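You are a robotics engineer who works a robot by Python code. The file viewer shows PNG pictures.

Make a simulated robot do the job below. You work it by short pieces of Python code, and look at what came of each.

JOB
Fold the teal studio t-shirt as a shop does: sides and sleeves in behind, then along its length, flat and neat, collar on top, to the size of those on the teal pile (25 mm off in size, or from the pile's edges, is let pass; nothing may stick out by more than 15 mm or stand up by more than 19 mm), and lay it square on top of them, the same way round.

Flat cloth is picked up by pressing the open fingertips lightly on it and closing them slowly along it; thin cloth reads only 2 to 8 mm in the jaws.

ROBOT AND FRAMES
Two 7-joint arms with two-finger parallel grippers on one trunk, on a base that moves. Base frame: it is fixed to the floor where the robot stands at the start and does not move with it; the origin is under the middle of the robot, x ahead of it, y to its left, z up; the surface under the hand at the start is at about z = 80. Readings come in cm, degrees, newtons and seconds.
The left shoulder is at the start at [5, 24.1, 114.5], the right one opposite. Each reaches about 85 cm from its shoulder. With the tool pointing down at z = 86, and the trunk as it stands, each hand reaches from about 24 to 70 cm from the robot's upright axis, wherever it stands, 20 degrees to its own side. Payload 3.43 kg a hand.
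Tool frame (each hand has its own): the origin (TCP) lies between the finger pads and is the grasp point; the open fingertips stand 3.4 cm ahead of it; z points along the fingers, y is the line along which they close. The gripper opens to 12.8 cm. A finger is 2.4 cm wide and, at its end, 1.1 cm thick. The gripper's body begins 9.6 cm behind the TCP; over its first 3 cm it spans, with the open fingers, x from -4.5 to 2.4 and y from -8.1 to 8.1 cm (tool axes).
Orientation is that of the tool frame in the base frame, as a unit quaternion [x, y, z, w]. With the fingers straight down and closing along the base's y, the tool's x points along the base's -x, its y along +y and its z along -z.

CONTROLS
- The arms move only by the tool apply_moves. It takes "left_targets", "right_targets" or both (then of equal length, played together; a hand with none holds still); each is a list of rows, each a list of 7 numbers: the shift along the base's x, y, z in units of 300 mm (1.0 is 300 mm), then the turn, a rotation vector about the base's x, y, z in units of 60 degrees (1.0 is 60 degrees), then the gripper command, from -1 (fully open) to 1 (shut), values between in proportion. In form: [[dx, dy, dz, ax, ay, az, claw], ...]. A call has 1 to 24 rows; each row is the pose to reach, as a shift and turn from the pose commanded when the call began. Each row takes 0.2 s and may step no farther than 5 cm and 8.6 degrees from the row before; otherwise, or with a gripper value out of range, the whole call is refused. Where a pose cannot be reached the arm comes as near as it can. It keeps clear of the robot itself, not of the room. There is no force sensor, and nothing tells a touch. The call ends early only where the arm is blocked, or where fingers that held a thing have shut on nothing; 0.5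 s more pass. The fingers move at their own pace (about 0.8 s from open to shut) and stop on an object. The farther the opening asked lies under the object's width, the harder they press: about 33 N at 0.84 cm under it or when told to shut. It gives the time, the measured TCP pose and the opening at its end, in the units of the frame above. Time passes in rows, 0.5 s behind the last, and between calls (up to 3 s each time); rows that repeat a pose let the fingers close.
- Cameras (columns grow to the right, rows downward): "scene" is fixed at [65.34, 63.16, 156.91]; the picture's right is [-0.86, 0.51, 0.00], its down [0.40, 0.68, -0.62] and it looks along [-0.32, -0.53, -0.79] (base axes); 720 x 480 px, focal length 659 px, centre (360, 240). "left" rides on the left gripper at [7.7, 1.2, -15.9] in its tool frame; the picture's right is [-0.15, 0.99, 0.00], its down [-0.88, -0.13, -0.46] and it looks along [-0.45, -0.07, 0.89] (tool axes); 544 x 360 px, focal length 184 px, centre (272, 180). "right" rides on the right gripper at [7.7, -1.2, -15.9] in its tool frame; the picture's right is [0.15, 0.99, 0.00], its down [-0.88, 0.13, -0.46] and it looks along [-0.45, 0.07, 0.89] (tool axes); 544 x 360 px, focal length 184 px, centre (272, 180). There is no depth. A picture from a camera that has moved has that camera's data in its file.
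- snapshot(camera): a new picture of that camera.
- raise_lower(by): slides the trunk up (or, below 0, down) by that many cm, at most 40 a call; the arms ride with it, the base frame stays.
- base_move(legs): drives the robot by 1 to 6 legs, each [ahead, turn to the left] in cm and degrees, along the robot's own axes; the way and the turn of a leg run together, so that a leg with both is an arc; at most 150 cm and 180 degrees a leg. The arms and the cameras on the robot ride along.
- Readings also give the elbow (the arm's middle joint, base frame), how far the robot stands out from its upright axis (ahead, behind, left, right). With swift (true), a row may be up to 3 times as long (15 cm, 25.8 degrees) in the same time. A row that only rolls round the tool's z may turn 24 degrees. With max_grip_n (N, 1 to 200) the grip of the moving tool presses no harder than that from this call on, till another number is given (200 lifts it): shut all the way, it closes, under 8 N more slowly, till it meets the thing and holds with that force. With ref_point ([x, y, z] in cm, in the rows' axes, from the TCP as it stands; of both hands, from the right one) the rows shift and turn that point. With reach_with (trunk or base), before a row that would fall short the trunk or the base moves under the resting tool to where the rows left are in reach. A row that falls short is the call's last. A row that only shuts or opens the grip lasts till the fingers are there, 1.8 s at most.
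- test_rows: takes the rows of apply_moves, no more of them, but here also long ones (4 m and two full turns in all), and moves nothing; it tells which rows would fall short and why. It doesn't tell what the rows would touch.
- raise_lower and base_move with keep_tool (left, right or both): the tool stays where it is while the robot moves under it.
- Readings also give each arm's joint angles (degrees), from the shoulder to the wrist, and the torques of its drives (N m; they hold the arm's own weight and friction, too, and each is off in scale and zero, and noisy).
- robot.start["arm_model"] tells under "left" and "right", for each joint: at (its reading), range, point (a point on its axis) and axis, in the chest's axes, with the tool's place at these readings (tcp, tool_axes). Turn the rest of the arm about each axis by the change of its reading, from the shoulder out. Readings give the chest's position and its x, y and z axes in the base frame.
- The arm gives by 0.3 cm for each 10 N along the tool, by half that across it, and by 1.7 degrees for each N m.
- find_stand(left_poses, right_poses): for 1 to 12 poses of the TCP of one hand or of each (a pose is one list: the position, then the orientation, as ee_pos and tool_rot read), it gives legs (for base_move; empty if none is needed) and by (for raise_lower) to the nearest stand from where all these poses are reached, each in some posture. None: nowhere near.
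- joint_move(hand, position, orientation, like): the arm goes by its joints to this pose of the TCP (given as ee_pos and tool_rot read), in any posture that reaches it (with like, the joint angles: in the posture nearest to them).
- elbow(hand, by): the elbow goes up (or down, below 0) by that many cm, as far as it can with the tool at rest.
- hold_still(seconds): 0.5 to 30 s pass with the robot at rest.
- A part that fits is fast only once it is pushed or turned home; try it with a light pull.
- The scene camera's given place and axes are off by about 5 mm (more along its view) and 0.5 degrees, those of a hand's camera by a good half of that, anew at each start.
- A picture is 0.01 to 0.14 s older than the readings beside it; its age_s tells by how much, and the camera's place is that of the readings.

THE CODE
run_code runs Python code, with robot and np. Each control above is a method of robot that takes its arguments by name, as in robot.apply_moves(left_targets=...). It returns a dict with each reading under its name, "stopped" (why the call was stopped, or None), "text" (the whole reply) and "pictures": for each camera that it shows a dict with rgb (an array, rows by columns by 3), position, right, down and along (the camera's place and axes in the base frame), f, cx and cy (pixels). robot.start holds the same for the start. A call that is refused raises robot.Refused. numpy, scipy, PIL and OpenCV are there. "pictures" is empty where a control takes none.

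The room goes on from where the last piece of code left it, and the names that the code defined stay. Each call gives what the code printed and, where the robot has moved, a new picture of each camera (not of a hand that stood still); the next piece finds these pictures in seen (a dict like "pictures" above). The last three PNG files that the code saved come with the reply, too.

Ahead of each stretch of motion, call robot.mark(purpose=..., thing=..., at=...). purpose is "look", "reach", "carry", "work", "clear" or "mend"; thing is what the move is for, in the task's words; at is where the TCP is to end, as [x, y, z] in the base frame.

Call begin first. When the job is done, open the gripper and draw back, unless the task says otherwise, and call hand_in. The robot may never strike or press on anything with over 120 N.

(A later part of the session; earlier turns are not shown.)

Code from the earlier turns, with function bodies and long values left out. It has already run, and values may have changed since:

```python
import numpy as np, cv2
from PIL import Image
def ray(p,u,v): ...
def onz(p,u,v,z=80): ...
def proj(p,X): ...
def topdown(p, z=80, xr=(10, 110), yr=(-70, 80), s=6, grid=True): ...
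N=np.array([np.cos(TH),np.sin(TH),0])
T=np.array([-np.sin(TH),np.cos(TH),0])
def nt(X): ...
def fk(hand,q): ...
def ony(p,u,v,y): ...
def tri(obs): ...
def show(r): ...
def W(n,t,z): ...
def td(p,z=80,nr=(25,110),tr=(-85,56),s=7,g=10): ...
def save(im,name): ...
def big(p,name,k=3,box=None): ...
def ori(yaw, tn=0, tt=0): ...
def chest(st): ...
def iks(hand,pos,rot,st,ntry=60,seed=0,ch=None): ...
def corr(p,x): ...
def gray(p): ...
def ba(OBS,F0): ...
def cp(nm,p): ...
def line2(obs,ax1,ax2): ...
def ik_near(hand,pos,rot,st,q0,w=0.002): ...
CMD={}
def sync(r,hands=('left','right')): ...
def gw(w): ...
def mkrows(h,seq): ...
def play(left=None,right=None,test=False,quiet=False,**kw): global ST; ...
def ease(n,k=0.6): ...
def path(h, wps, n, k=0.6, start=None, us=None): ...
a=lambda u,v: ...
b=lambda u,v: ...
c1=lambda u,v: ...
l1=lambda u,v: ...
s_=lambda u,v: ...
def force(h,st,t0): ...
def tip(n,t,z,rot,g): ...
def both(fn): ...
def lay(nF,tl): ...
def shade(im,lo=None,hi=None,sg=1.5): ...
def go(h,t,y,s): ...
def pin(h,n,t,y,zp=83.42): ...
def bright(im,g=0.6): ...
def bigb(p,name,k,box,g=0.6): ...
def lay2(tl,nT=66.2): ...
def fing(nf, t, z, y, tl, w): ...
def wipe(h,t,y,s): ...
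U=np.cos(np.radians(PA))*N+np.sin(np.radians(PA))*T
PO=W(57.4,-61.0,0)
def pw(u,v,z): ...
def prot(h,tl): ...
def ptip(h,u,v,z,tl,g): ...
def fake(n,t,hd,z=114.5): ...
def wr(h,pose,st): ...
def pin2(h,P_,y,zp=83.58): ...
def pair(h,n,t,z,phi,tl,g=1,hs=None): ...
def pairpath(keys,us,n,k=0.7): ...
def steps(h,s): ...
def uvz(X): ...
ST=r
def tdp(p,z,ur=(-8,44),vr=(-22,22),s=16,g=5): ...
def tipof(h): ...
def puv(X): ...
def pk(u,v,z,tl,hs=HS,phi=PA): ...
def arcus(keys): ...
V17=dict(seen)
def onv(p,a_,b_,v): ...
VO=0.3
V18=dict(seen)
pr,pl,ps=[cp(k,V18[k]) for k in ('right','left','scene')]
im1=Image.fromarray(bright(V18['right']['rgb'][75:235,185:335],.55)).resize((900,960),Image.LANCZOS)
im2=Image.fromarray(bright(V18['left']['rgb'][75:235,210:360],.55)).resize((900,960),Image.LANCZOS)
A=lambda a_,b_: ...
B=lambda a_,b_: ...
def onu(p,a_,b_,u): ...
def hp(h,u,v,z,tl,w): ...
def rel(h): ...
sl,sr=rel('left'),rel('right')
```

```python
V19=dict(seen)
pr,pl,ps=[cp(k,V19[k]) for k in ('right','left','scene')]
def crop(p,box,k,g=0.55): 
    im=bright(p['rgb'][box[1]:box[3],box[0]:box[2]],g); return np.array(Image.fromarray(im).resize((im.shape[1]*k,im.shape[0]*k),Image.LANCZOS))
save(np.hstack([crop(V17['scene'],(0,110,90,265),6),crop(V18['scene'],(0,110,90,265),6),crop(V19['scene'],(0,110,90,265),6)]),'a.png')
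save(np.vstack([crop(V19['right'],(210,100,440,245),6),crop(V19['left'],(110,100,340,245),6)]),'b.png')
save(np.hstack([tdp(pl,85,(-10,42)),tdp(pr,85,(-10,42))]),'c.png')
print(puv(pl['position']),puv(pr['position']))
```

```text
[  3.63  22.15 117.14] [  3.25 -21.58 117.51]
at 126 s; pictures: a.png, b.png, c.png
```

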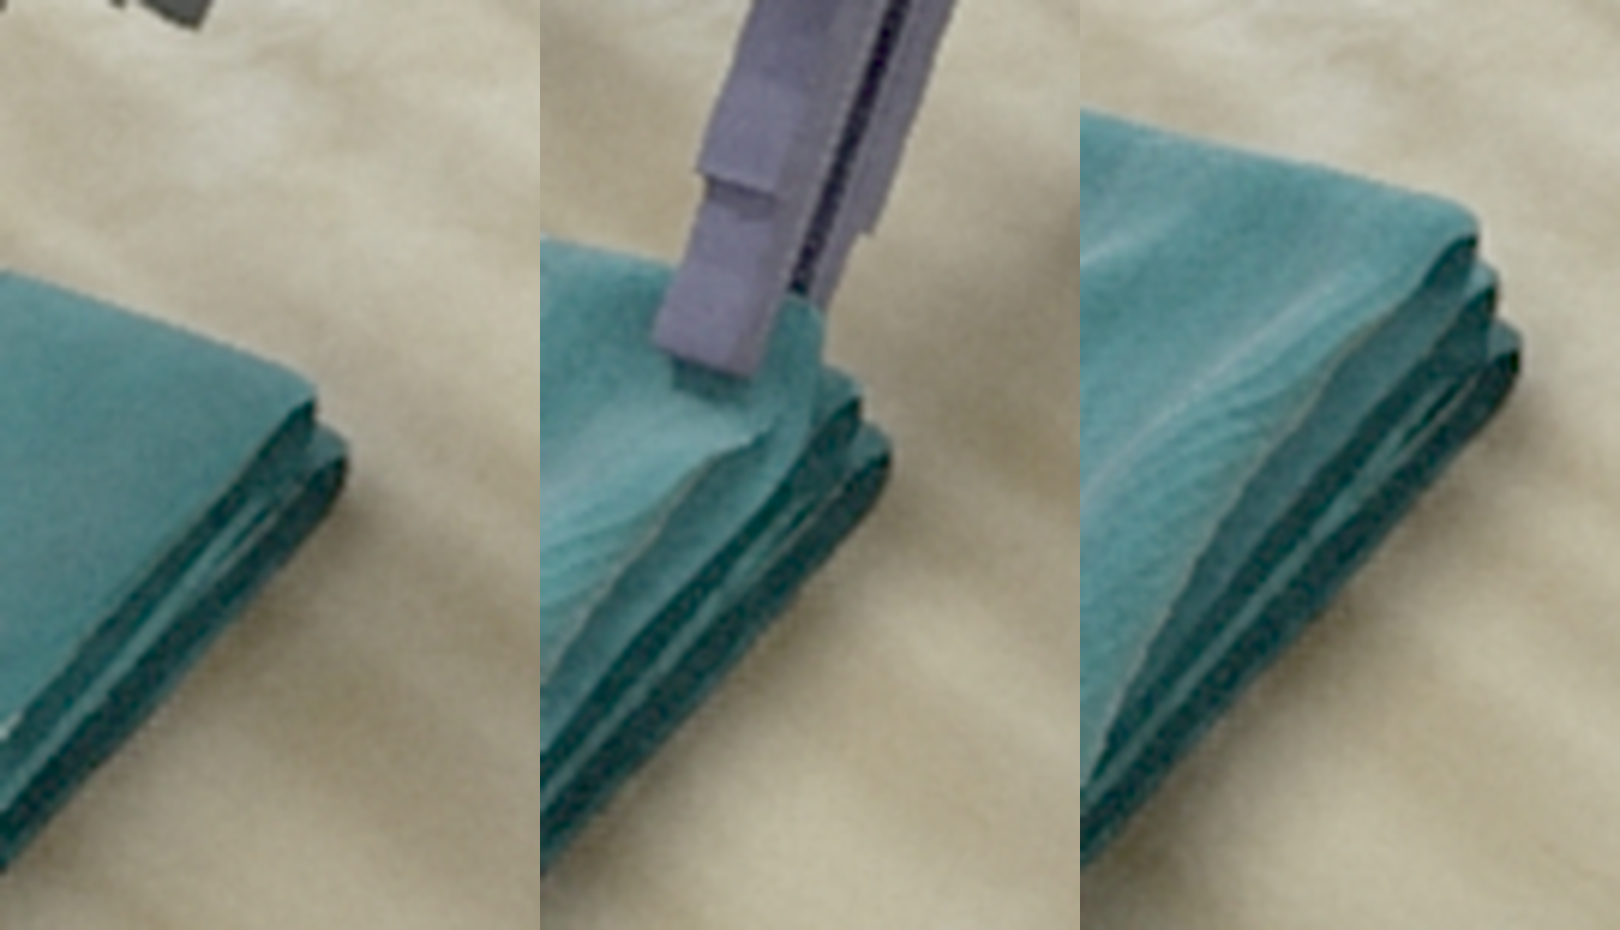

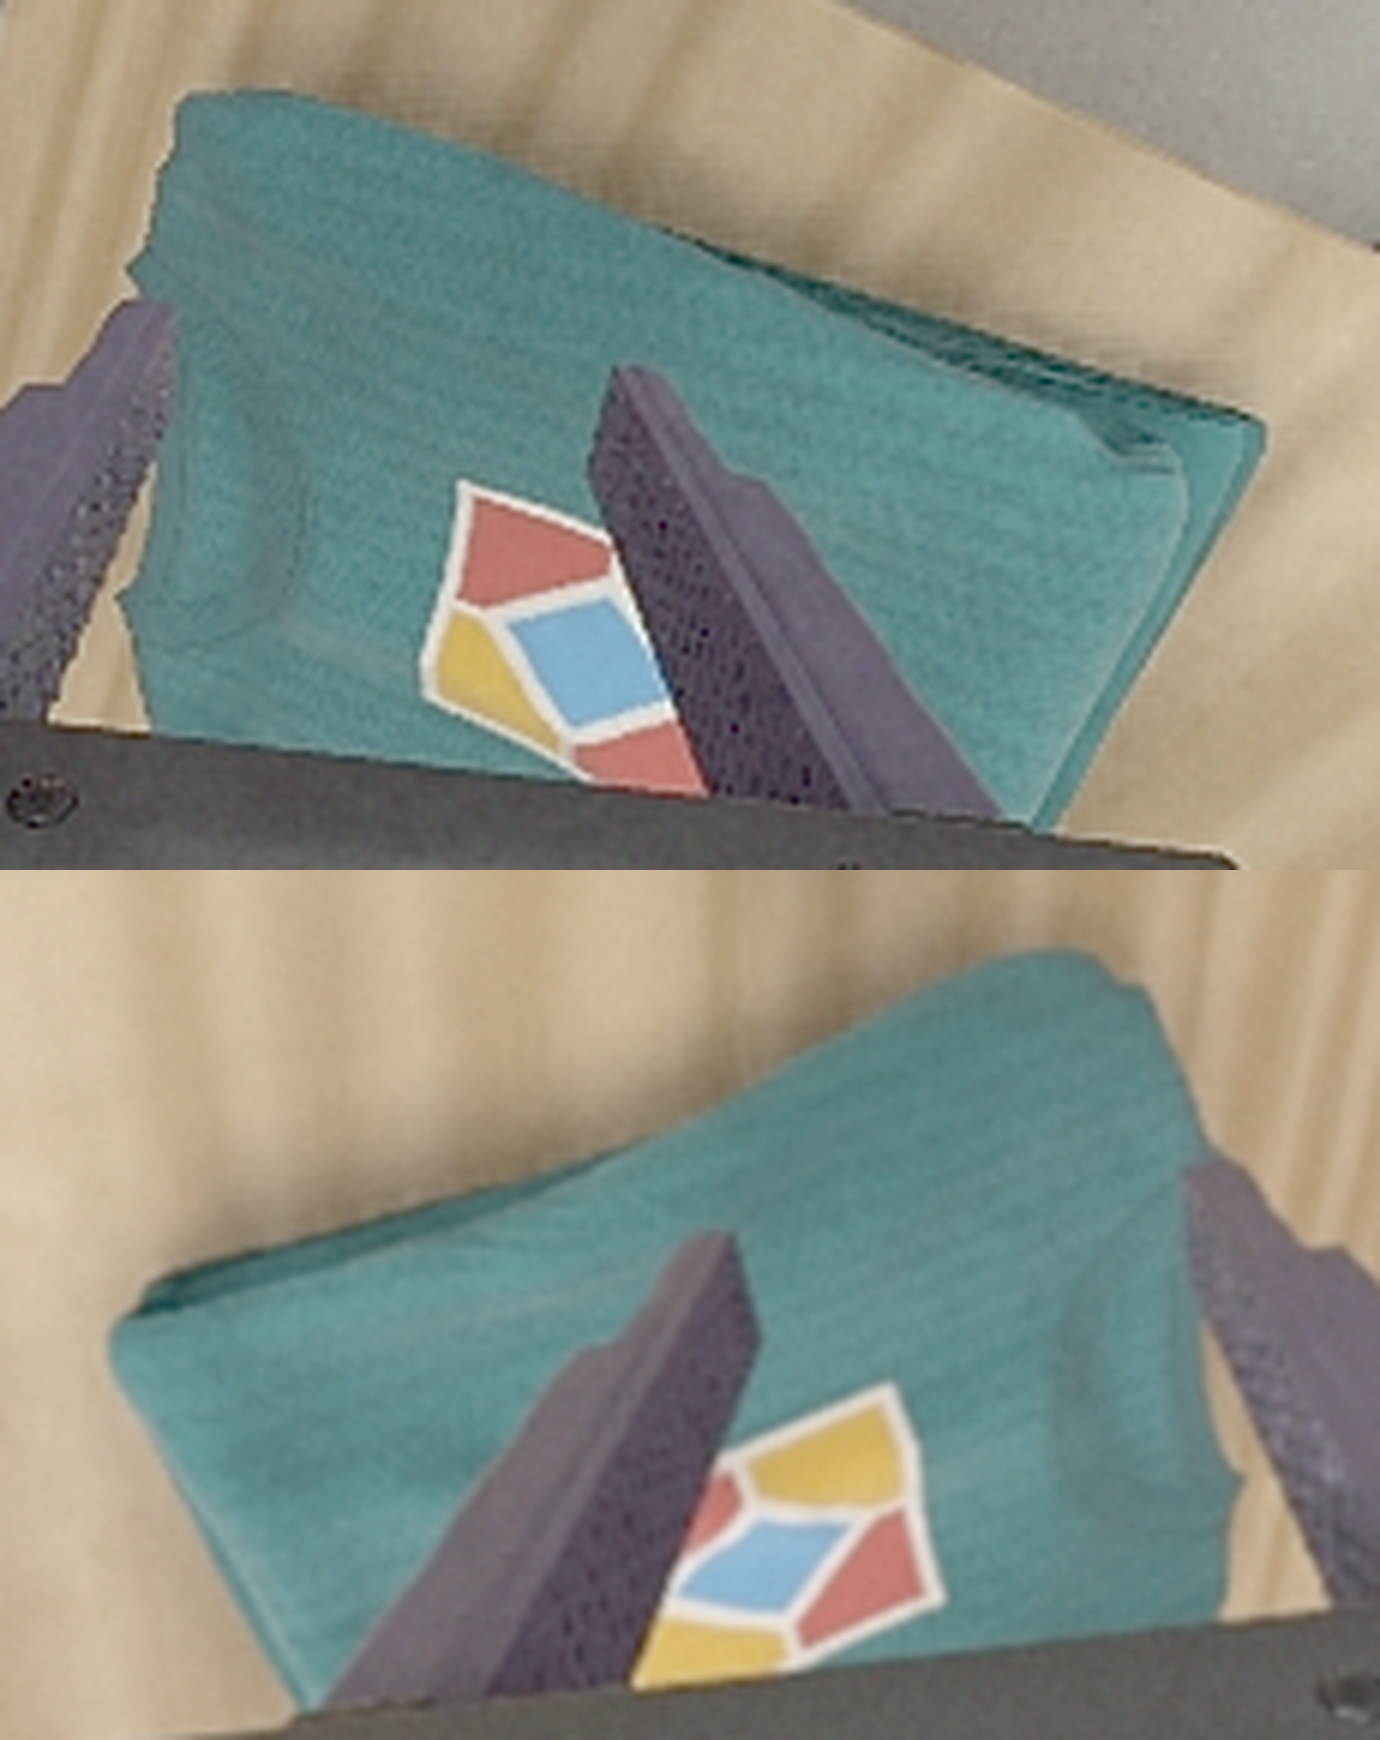

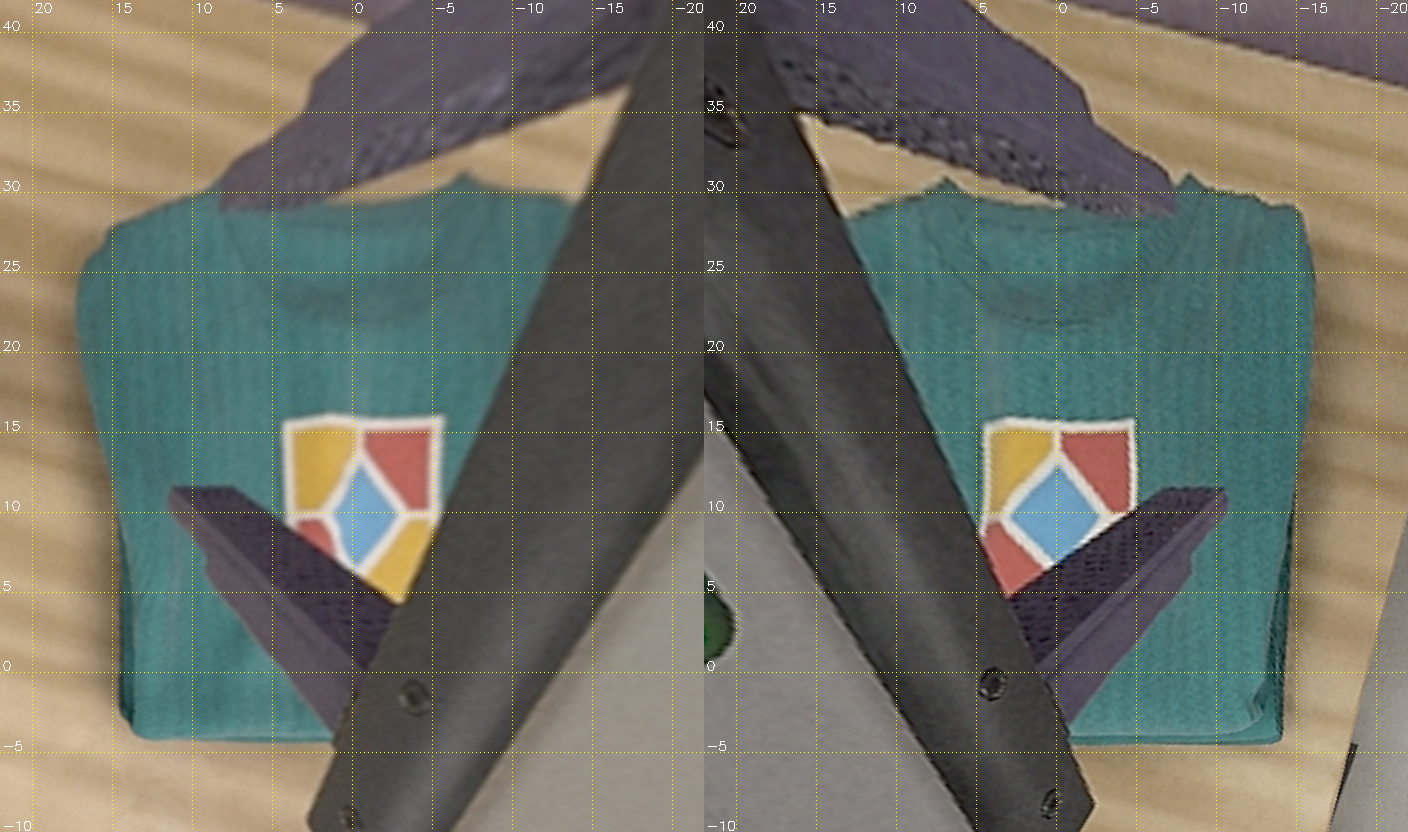

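```python
a0=puv(onz(cp('scene',V17['scene']),345/6,110+450/6,81.2)); a1=puv(onz(ps,(1519-1080)/6,110+347/6,81.2)); print('corner',a0,a1)
b0=puv(onz(cp('scene',V17['scene']),0,110+868/6,80.3)); b1=puv(onz(ps,0,110+868/6,80.3)); print(b0,b1)
print('R corner',puv(onz(pr,210+1265/6,100+428/6,81.2)),'before',puv(onz(cp('right',V17['right']),520,208,81.2)))
c,Rc=chest(ST)
def onyrob(p,a_,b_,y):
    o,d=ray(p,a_,b_); o2=Rc.T@(o-c); d2=Rc.T@d; X=o2+d2*(y-o2[1])/d2[1]; return np.round(X+[0,0,c[2]],1)
bigb(V19['scene'],'a.png',6,(130,0,330,180),0.7)
for y in (20,22): print(y,[onyrob(ps,*uv,y).tolist() for uv in ((296,87),(272,80),(263,110),(260,135),(256,148),(318,75))])
print(onyrob(ps,215,95,6),onyrob(ps,220,130,6))
```

```text
corner [ 0.61 13.82 81.2 ] [-3.35 13.89 81.2 ]
[14.34 13.57 80.3 ] [14.34 13.57 80.3 ]
R corner [ -5.23 -12.98  81.2 ] before [ -1.12 -13.07  81.2 ]
20 [[-5.4, 20.0, 71.1], [0.7, 20.0, 76.4], [3.9, 20.0, 71.1], [5.6, 20.0, 65.8], [7.1, 20.0, 63.3], [-11.8, 20.0, 70.2]]
22 [[-3.5, 22.0, 73.3], [2.4, 22.0, 78.5], [5.5, 22.0, 73.4], [7.1, 22.0, 68.1], [8.6, 22.0, 65.7], [-9.8, 22.0, 72.4]]
[ 4.5  6.  67.6] [ 5.1  6.  58.4]
at 126 s; pictures: a.png
```

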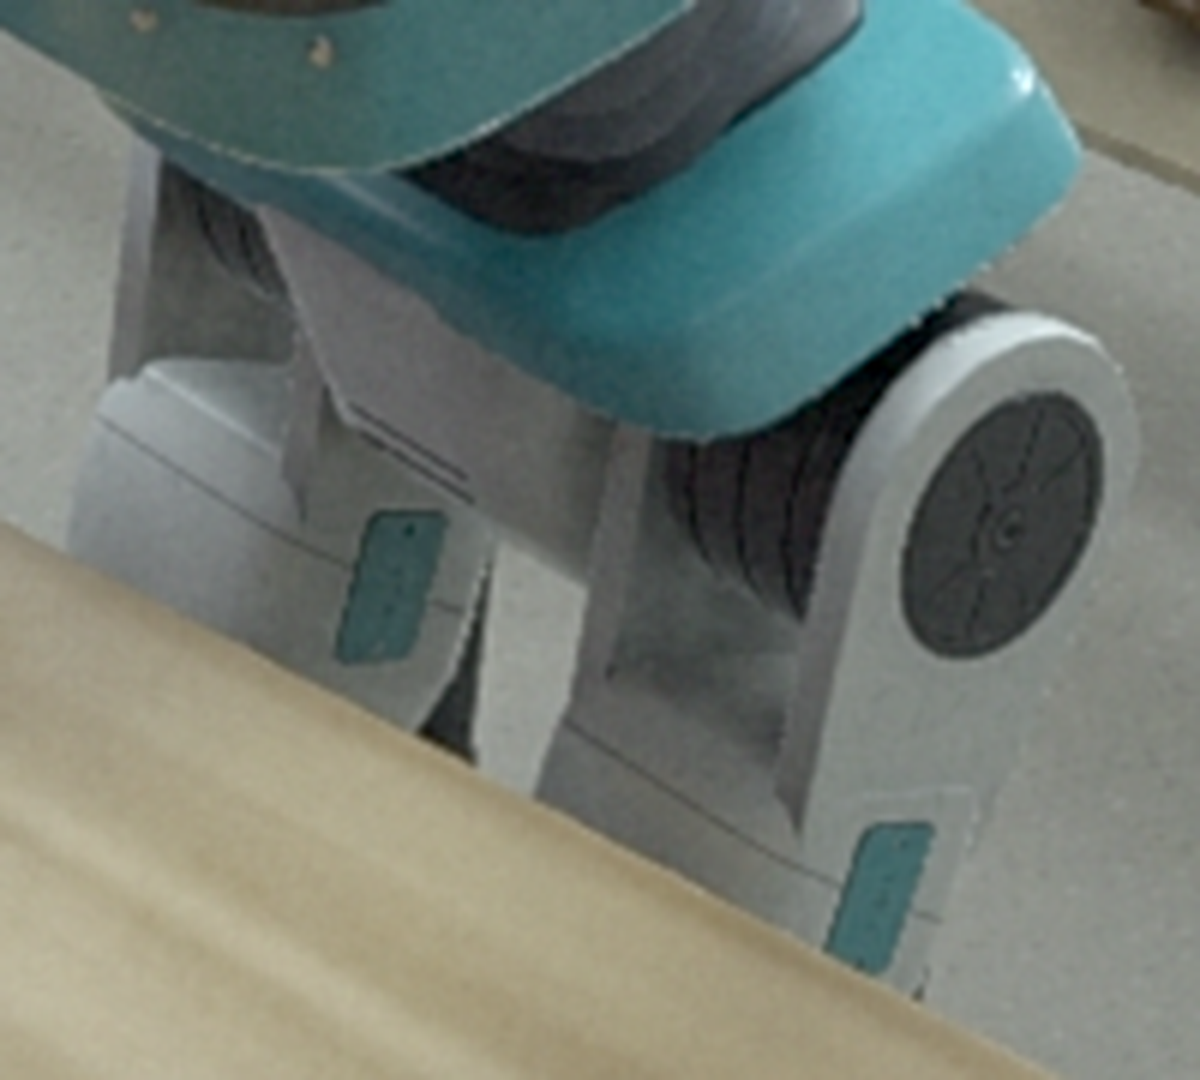

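```python
def far(h,uf,v,zf,tl,w):
    # pose with the inner lower edge of the far fingertip at uf,zf
    d=np.array([np.cos(np.radians(tl)),np.sin(np.radians(tl))])
    return hp(h,uf-d[0]*w/2,v,zf-d[1]*w/2,tl,w)
VG={'left':9.2,'right':-8.8}
robot.mark(purpose='mend',thing='teal studio t-shirt: take it by the folded end',at=far('right',0,VG['right'],84.4,7,5.6)[0].tolist())
sl,sr=[path(h,[far(h,0.5,VG[h],90,10,5.8),far(h,0,VG[h],85.6,7,5.6)],13,k=0.8,us=[0,0.78,1]) for h in ('left','right')]
print(steps('left',sl),steps('right',sr))
if 'every row' in play(sl,sr,test=True):
    r=play(sl,sr); TQ0={h:np.array(ST[h+'_joint torques']) for h in ('left','right')}
    sl,sr=[path(h,[far(h,0,VG[h],84.35,7,5.6)],4,k=0.9) for h in ('left','right')]
    r=play(sl,sr)
    for h in ('left','right'): print(np.round(np.array(r[h+'_ee_pos'])-CMD[h][0],2),force(h,r,TQ0[h]))
```

```text
(np.float64(2.62), np.float64(2.9)) (np.float64(2.61), np.float64(2.9))
every row is in reach
left err 0.08 0.3
right err 0.04 0.3
stopped None
t 129.3
robot x, y, heading [32.99, -51.03, 18.7]
stands out [54.0, 28.0, 46.0, 40.0]
chest position [33.21, -50.79, 114.59]
left nt [ 52.  -52.8  88.6] w 5.56 elbow [ 44.7 -24.4 118.2] q [98.8, 32.7, -104.8, 113.0, 85.8, -79.1, 10.7]
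right nt [ 56.4 -70.3  88.7] w 5.52 elbow [ 39.5 -97.4 116. ] q [93.4, 21.8, -98.9, 94.1, 86.9, -77.8, -37.1]
left err 0.37 0.6
right err 0.42 0.7
stopped None
t 130.4
robot x, y, heading [32.99, -51.03, 18.7]
stands out [54.0, 28.0, 45.0, 40.0]
chest position [33.12, -50.83, 114.6]
left nt [ 52.1 -52.9  87.8] w 5.56 elbow [ 44.9 -24.7 118.2] q [98.8, 32.1, -106.7, 112.9, 84.7, -77.5, 11.4]
right nt [ 56.4 -70.3  87.8] w 5.52 elbow [ 39.5 -97.4 115.9] q [93.3, 21.8, -100.4, 94.3, 86.2, -76.0, -36.6]
[-0.02 -0.03  0.37] [ 1.2 -2.1 -9.1]
[-0.   -0.02  0.42] [  0.8   2.2 -10.5]
at 130 s; pictures: scene, right, left
```

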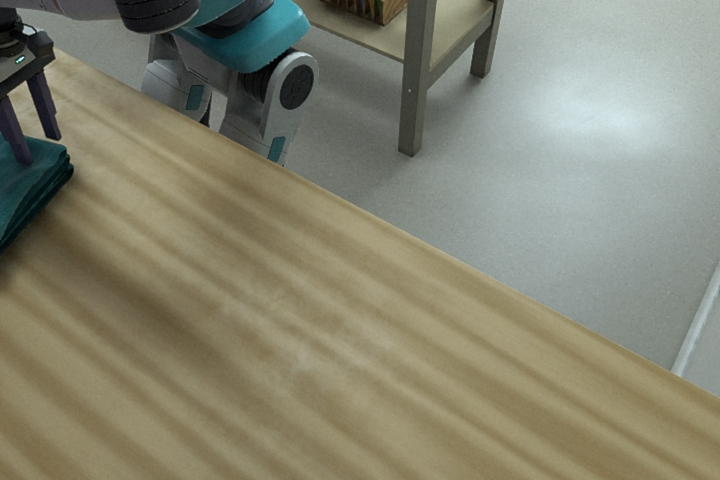

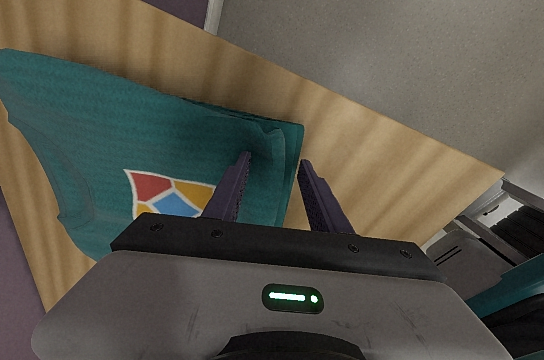

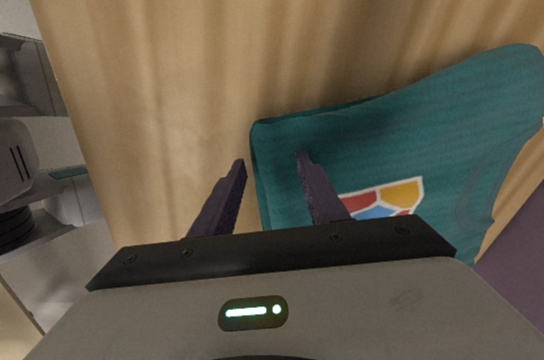

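```python
def scoop(h):
    sq=[far(h,0.05*(i+1),VG[h],84.52,7+0.4*i,w) for i,w in enumerate([5.0,4.4,3.8,3.2,2.6,2.0])]
    e=far(h,0.4,VG[h],84.55,9.5,1.6); return sq+[(e[0],e[1],1.0)]*2
r=play(scoop('left'),scoop('right'))
for h in ('left','right'): print(np.round(np.array(r[h+'_ee_pos'])-CMD[h][0],2),force(h,r,TQ0[h]))
```

```text
left err 0.37 0.4
right err 0.37 0.2
stopped None
t 132.6
robot x, y, heading [32.99, -51.04, 18.7]
stands out [56.0, 28.0, 46.0, 39.0]
chest position [33.11, -50.85, 114.57]
left nt [ 54.2 -52.4  88.1] w 0.76 elbow [ 44.8 -24.4 118.3] q [99.0, 32.6, -106.5, 110.6, 83.5, -77.3, 8.6]
right nt [ 58.4 -69.7  88.1] w 0.72 elbow [ 39.9 -96.4 115.8] q [92.9, 20.0, -99.8, 90.5, 85.5, -75.2, -38.6]
[-0.06 -0.12  0.35] [ 2.7  1.8 -5.8]
[-0.22 -0.01  0.3 ] [ 4.7  2.1 -7.9]
at 133 s; pictures: scene, right, left
```

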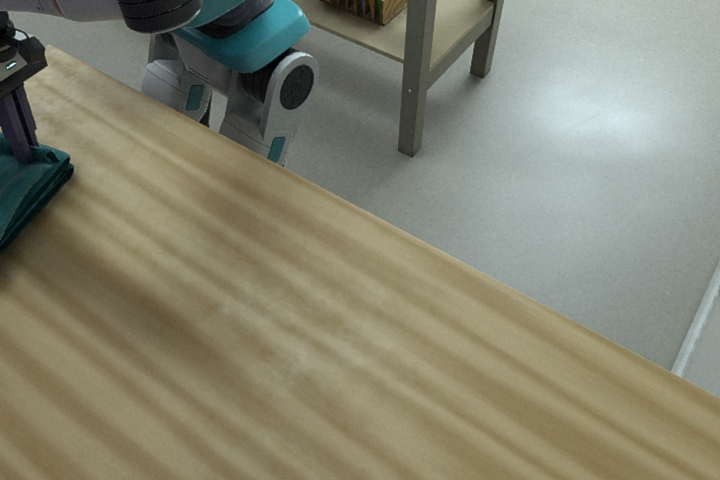

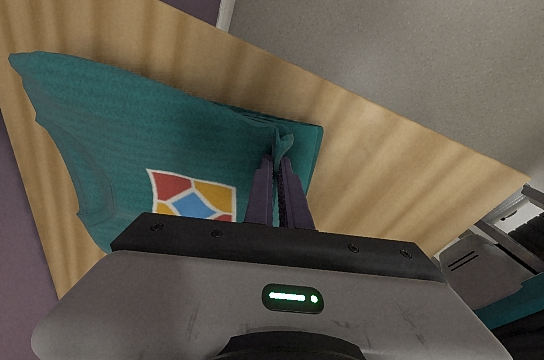

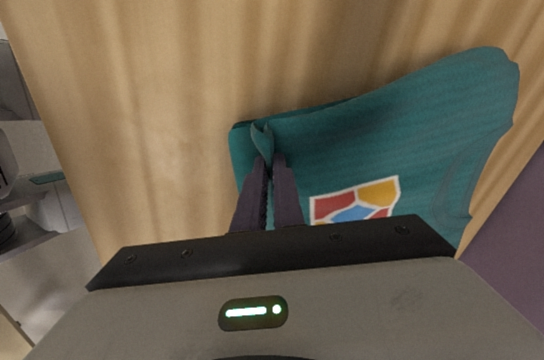

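```python
V20=dict(seen)
save(np.hstack([crop(V20['right'],(235,100,335,200),8),crop(V20['left'],(215,100,315,200),8)]),'a.png')
save(crop(V20['scene'],(0,110,100,240),8),'b.png')
```

```text
at 133 s; pictures: a.png, b.png
```

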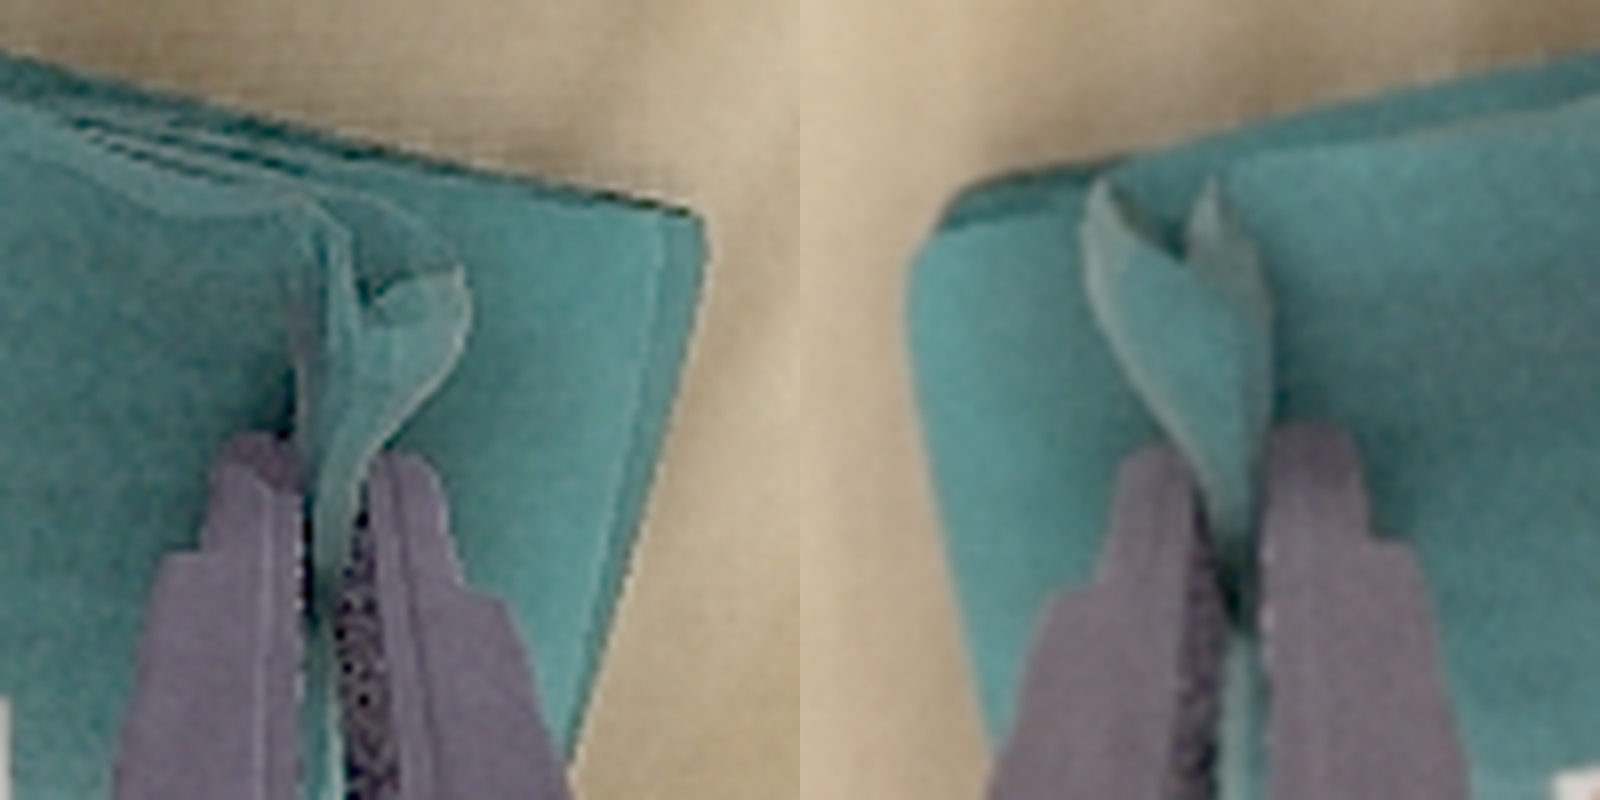

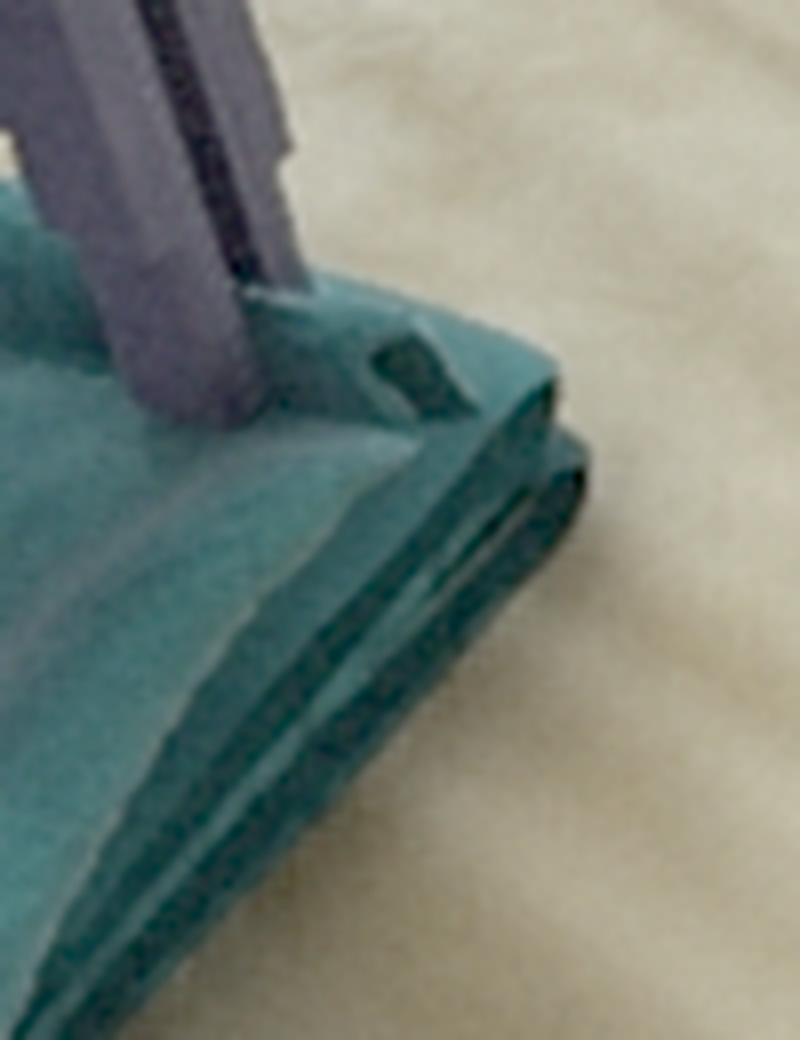

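```python
def pairnow():
    a_,b_=tipof('left'),tipof('right'); cc=(a_+b_)/2; dv=a_-b_; phi=np.degrees(np.arctan2(-dv@N,dv@T))
    zz=CMD['left'][1].as_matrix()[:,2]; u=np.cos(np.radians(phi))*N+np.sin(np.radians(phi))*T
    return (cc@N,cc@T,cc[2],phi,np.degrees(np.arctan2(zz@u,-zz[2])),np.linalg.norm(dv)/2)
HS=9.08; k0=pairnow(); print(np.round(k0,2))
keys=[k0,pk(1.5,0.2,90,12,HS),pk(9,0.2,102,24,HS),pk(14,0.2,113,36,HS),pk(11,-1,119,42,HS,11),(55,-63,120.5,-1,38,HS)]
sl,sr=pairpath(keys,arcus(keys),24,0.7); print(steps('left',sl),steps('right',sr))
robot.mark(purpose='mend',thing='teal studio t-shirt: to the table edge to re-grip it collar up',at=sr[-1][0].tolist())
if 'every row' in play(sl,sr,test=True):
    r=play(sl,sr)
```

```text
[ 56.97 -60.9   84.42  13.9    9.5    9.  ]
(np.float64(3.21), np.float64(3.5)) (np.float64(3.31), np.float64(3.5))
every row is in reach
left err 0.04 0.3
right err 0.07 0.3
stopped None
t 138.1
robot x, y, heading [32.99, -51.04, 18.7]
stands out [48.0, 28.0, 44.0, 43.0]
chest position [33.23, -50.79, 114.6]
left nt [ 53.  -53.9 123.2] w 0.72 elbow [ 37.1 -24.5 134.4] q [135.3, 30.8, -85.9, 108.3, 97.7, -98.7, -7.7]
right nt [ 52.7 -72.1 123.1] w 0.68 elbow [ 31.4 -99.7 132.8] q [129.6, 28.3, -81.4, 105.3, 94.3, -95.6, -16.8]
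at 138 s; pictures: scene, right, left
```

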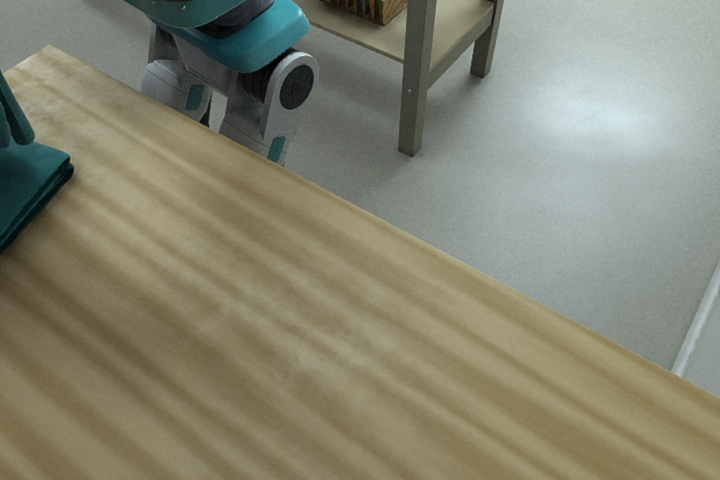

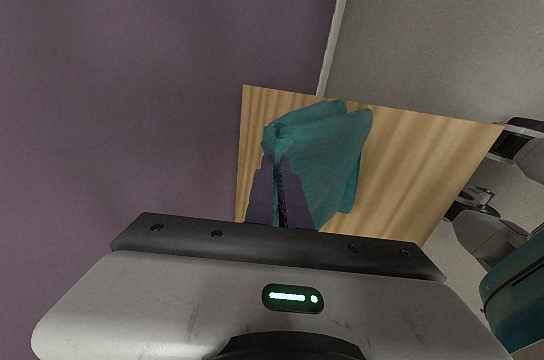

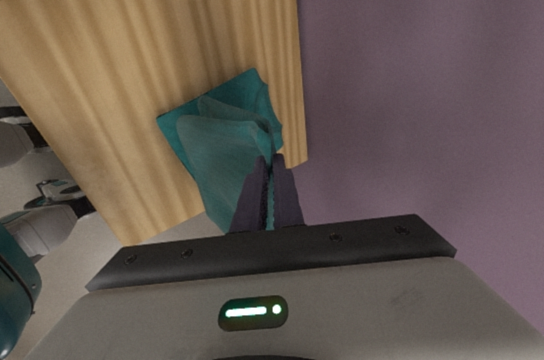

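```python
r=robot.base_move(legs=[[-15,0],[1,89],[26,0],[1,-83]]); ST=r; sync(r); show(r)
print(nt([*r['robot x, y, heading'][:2],0]),r['robot x, y, heading'][2]-24.8, np.round(pairnow(),1))
```

```text
stopped None
t 150.9
robot x, y, heading [11.28, -29.02, 25.7]
stands out [48.0, 28.0, 44.0, 43.0]
chest position [11.52, -29.17, 114.61]
left nt [ 41.3 -19.7 123.2] w 0.7 elbow [ 22.    7.5 134.2] q [135.0, 31.0, -85.6, 108.4, 97.7, -98.7, -8.0]
right nt [ 43.3 -37.8 123.1] w 0.68 elbow [ 25.4 -67.7 132.9] q [129.6, 28.0, -81.4, 105.1, 94.3, -95.9, -16.3]
[ -1.9 -31.1   0. ] 0.8999999999999986 [ 44.4 -28.6 120.5   6.2  38.    9.1]
at 151 s; pictures: scene, right, left
```

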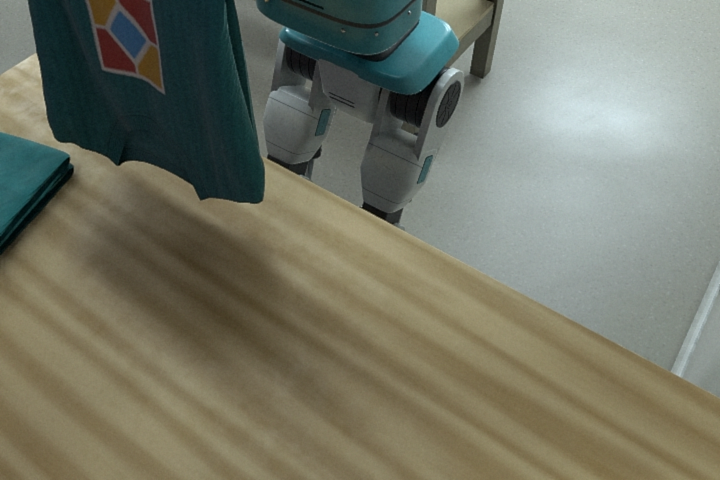

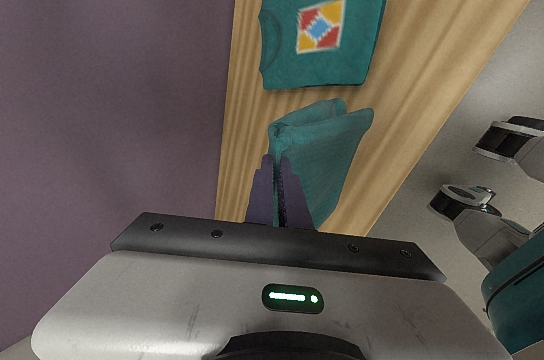

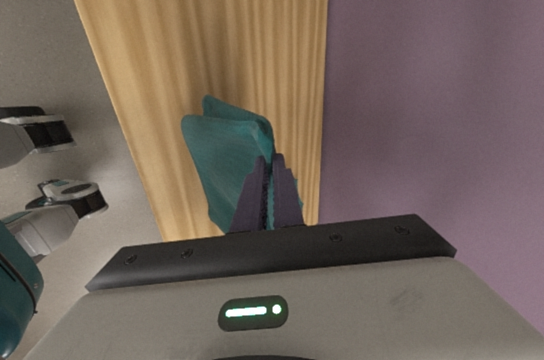

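```python
k0=pairnow(); TC=-27.5
def kk(n,z,tl,phi=0,t=None,hs=None): return (n,TC if t is None else t,z,phi,tl,HS if hs is None else hs)
keysA=[k0,kk(32,118,24,2),kk(25,113,12),kk(25.3,107.2,4)]
keysB=[keysA[-1],kk(31.5,104.6,-1),kk(40,96.4,-6),kk(48,88.4,-7),kk(53,83.4,-5),kk(55.5,81.6,-3)]
slA,srA=pairpath(keysA,arcus(keysA),18,0.8); slB,srB=pairpath(keysB,arcus(keysB),22,0.7)
print(steps('left',slA),steps('right',srA))
ok='every row' in play(slA[1::2]+slB[1::2],srA[1::2]+srB[1::2],test=True)
if ok:
    robot.mark(purpose='mend',thing='teal studio t-shirt: lay it at the table edge to re-grip it collar up',at=srB[-1][0].tolist())
    r=play(slA,srA,quiet=True)
    if not r['stopped']: r=play(slB,srB)
```

```text
(np.float64(2.26), np.float64(3.1)) (np.float64(2.45), np.float64(3.1))
left hand would fall short: row 5, 6 (row 5: the arm would meet the robot's body; short by 2.7 cm and 4.0 degrees; another posture of the arm reaches the last pose; with reach_with the robot looks for a place from which the rows are in reach)
at 154 s; pictures: scene
```

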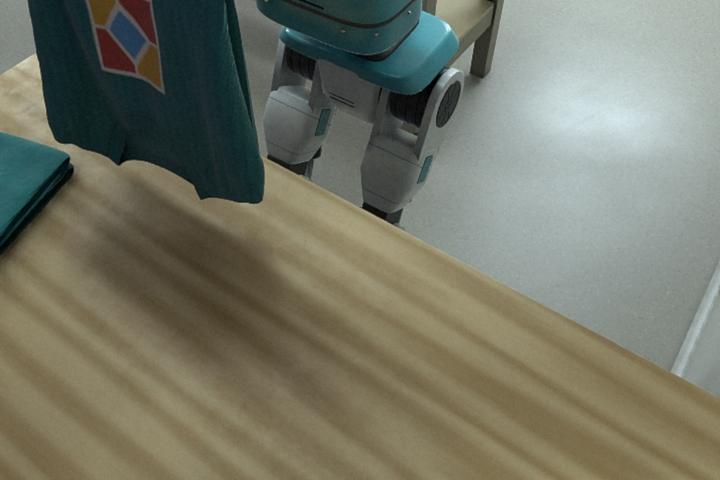

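```python
for cand in ([k0,kk(35,117,16,2),kk(27,112.8,2),kk(26.3,107.2,-6)],[k0,kk(36,116,14,2),kk(28,112.5,-2),kk(27,107.2,-9)],[k0,kk(36,116,18,2),kk(28.5,112.5,3),kk(27.5,107.2,-4)]):
    keysA=cand; keysB=[keysA[-1],kk(31.8,104.4,-8),kk(40,96.4,-9),kk(48,88.4,-8),kk(53,83.4,-5),kk(55.5,81.6,-3)]
    slA,srA=pairpath(keysA,arcus(keysA),18,0.8); slB,srB=pairpath(keysB,arcus(keysB),22,0.7)
    ok='every row' in play(slA[1::2]+slB[1::2],srA[1::2]+srB[1::2],test=True)
    if ok: break
if ok:
    robot.mark(purpose='mend',thing='teal studio t-shirt: lay it at the table edge to re-grip it collar up',at=srB[-1][0].tolist())
    r=play(slA,srA,quiet=True)
    if not r['stopped']: r=play(slB,srB)
```

```text
every row is in reach
left err 0.15 0.3
right err 0.1 0.2
stopped None
t 166.5
robot x, y, heading [11.28, -29.02, 25.7]
stands out [65.0, 28.0, 37.0, 32.0]
chest position [11.48, -29.2, 114.63]
left nt [ 55.6 -18.4  85.1] w 0.7 elbow [ 33.3  -0.9 114.5] q [90.8, 14.1, -104.9, 56.5, 100.9, -80.7, -49.9]
right nt [ 55.7 -36.6  85.1] w 0.64 elbow [ 34.6 -56.2 113.7] q [89.1, 6.1, -102.4, 50.9, 99.4, -81.8, -44.9]
at 167 s; pictures: scene, right, left
```

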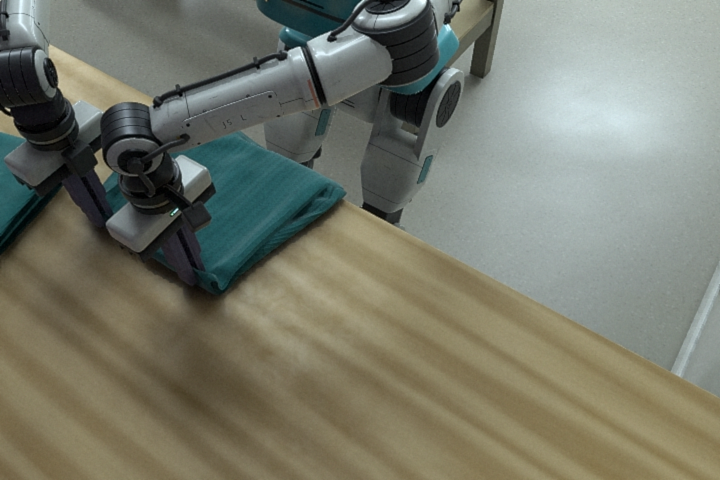

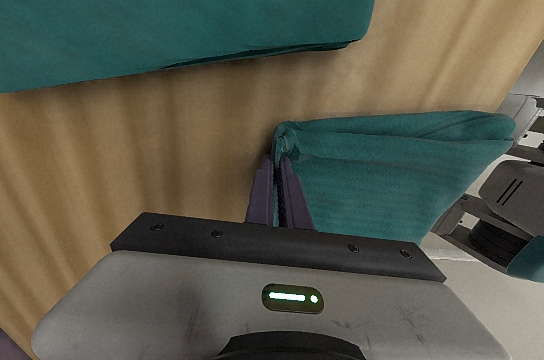

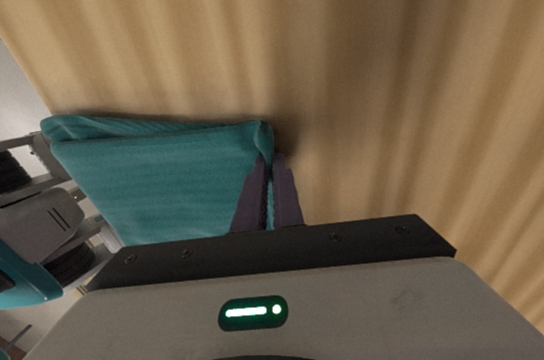

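```python
V21=dict(seen)
pr,pl,ps=[cp(k,V21[k]) for k in ('right','left','scene')]
save(np.vstack([crop(V21['right'],(260,95,544,260),5),crop(V21['left'],(15,95,299,260),5)]),'a.png')
save(crop(V21['scene'],(100,110,370,310),5),'b.png')
save(np.hstack([bright(td(p,81.3,(18,62),(-48,-6),12,5),0.6) for p in (pl,ps,pr)]),'c.png')
print(np.round(pairnow(),2))
```

```text
[ 55.5  -27.5   81.6    0.    -3.     9.08]
at 167 s; pictures: a.png, b.png, c.png
```

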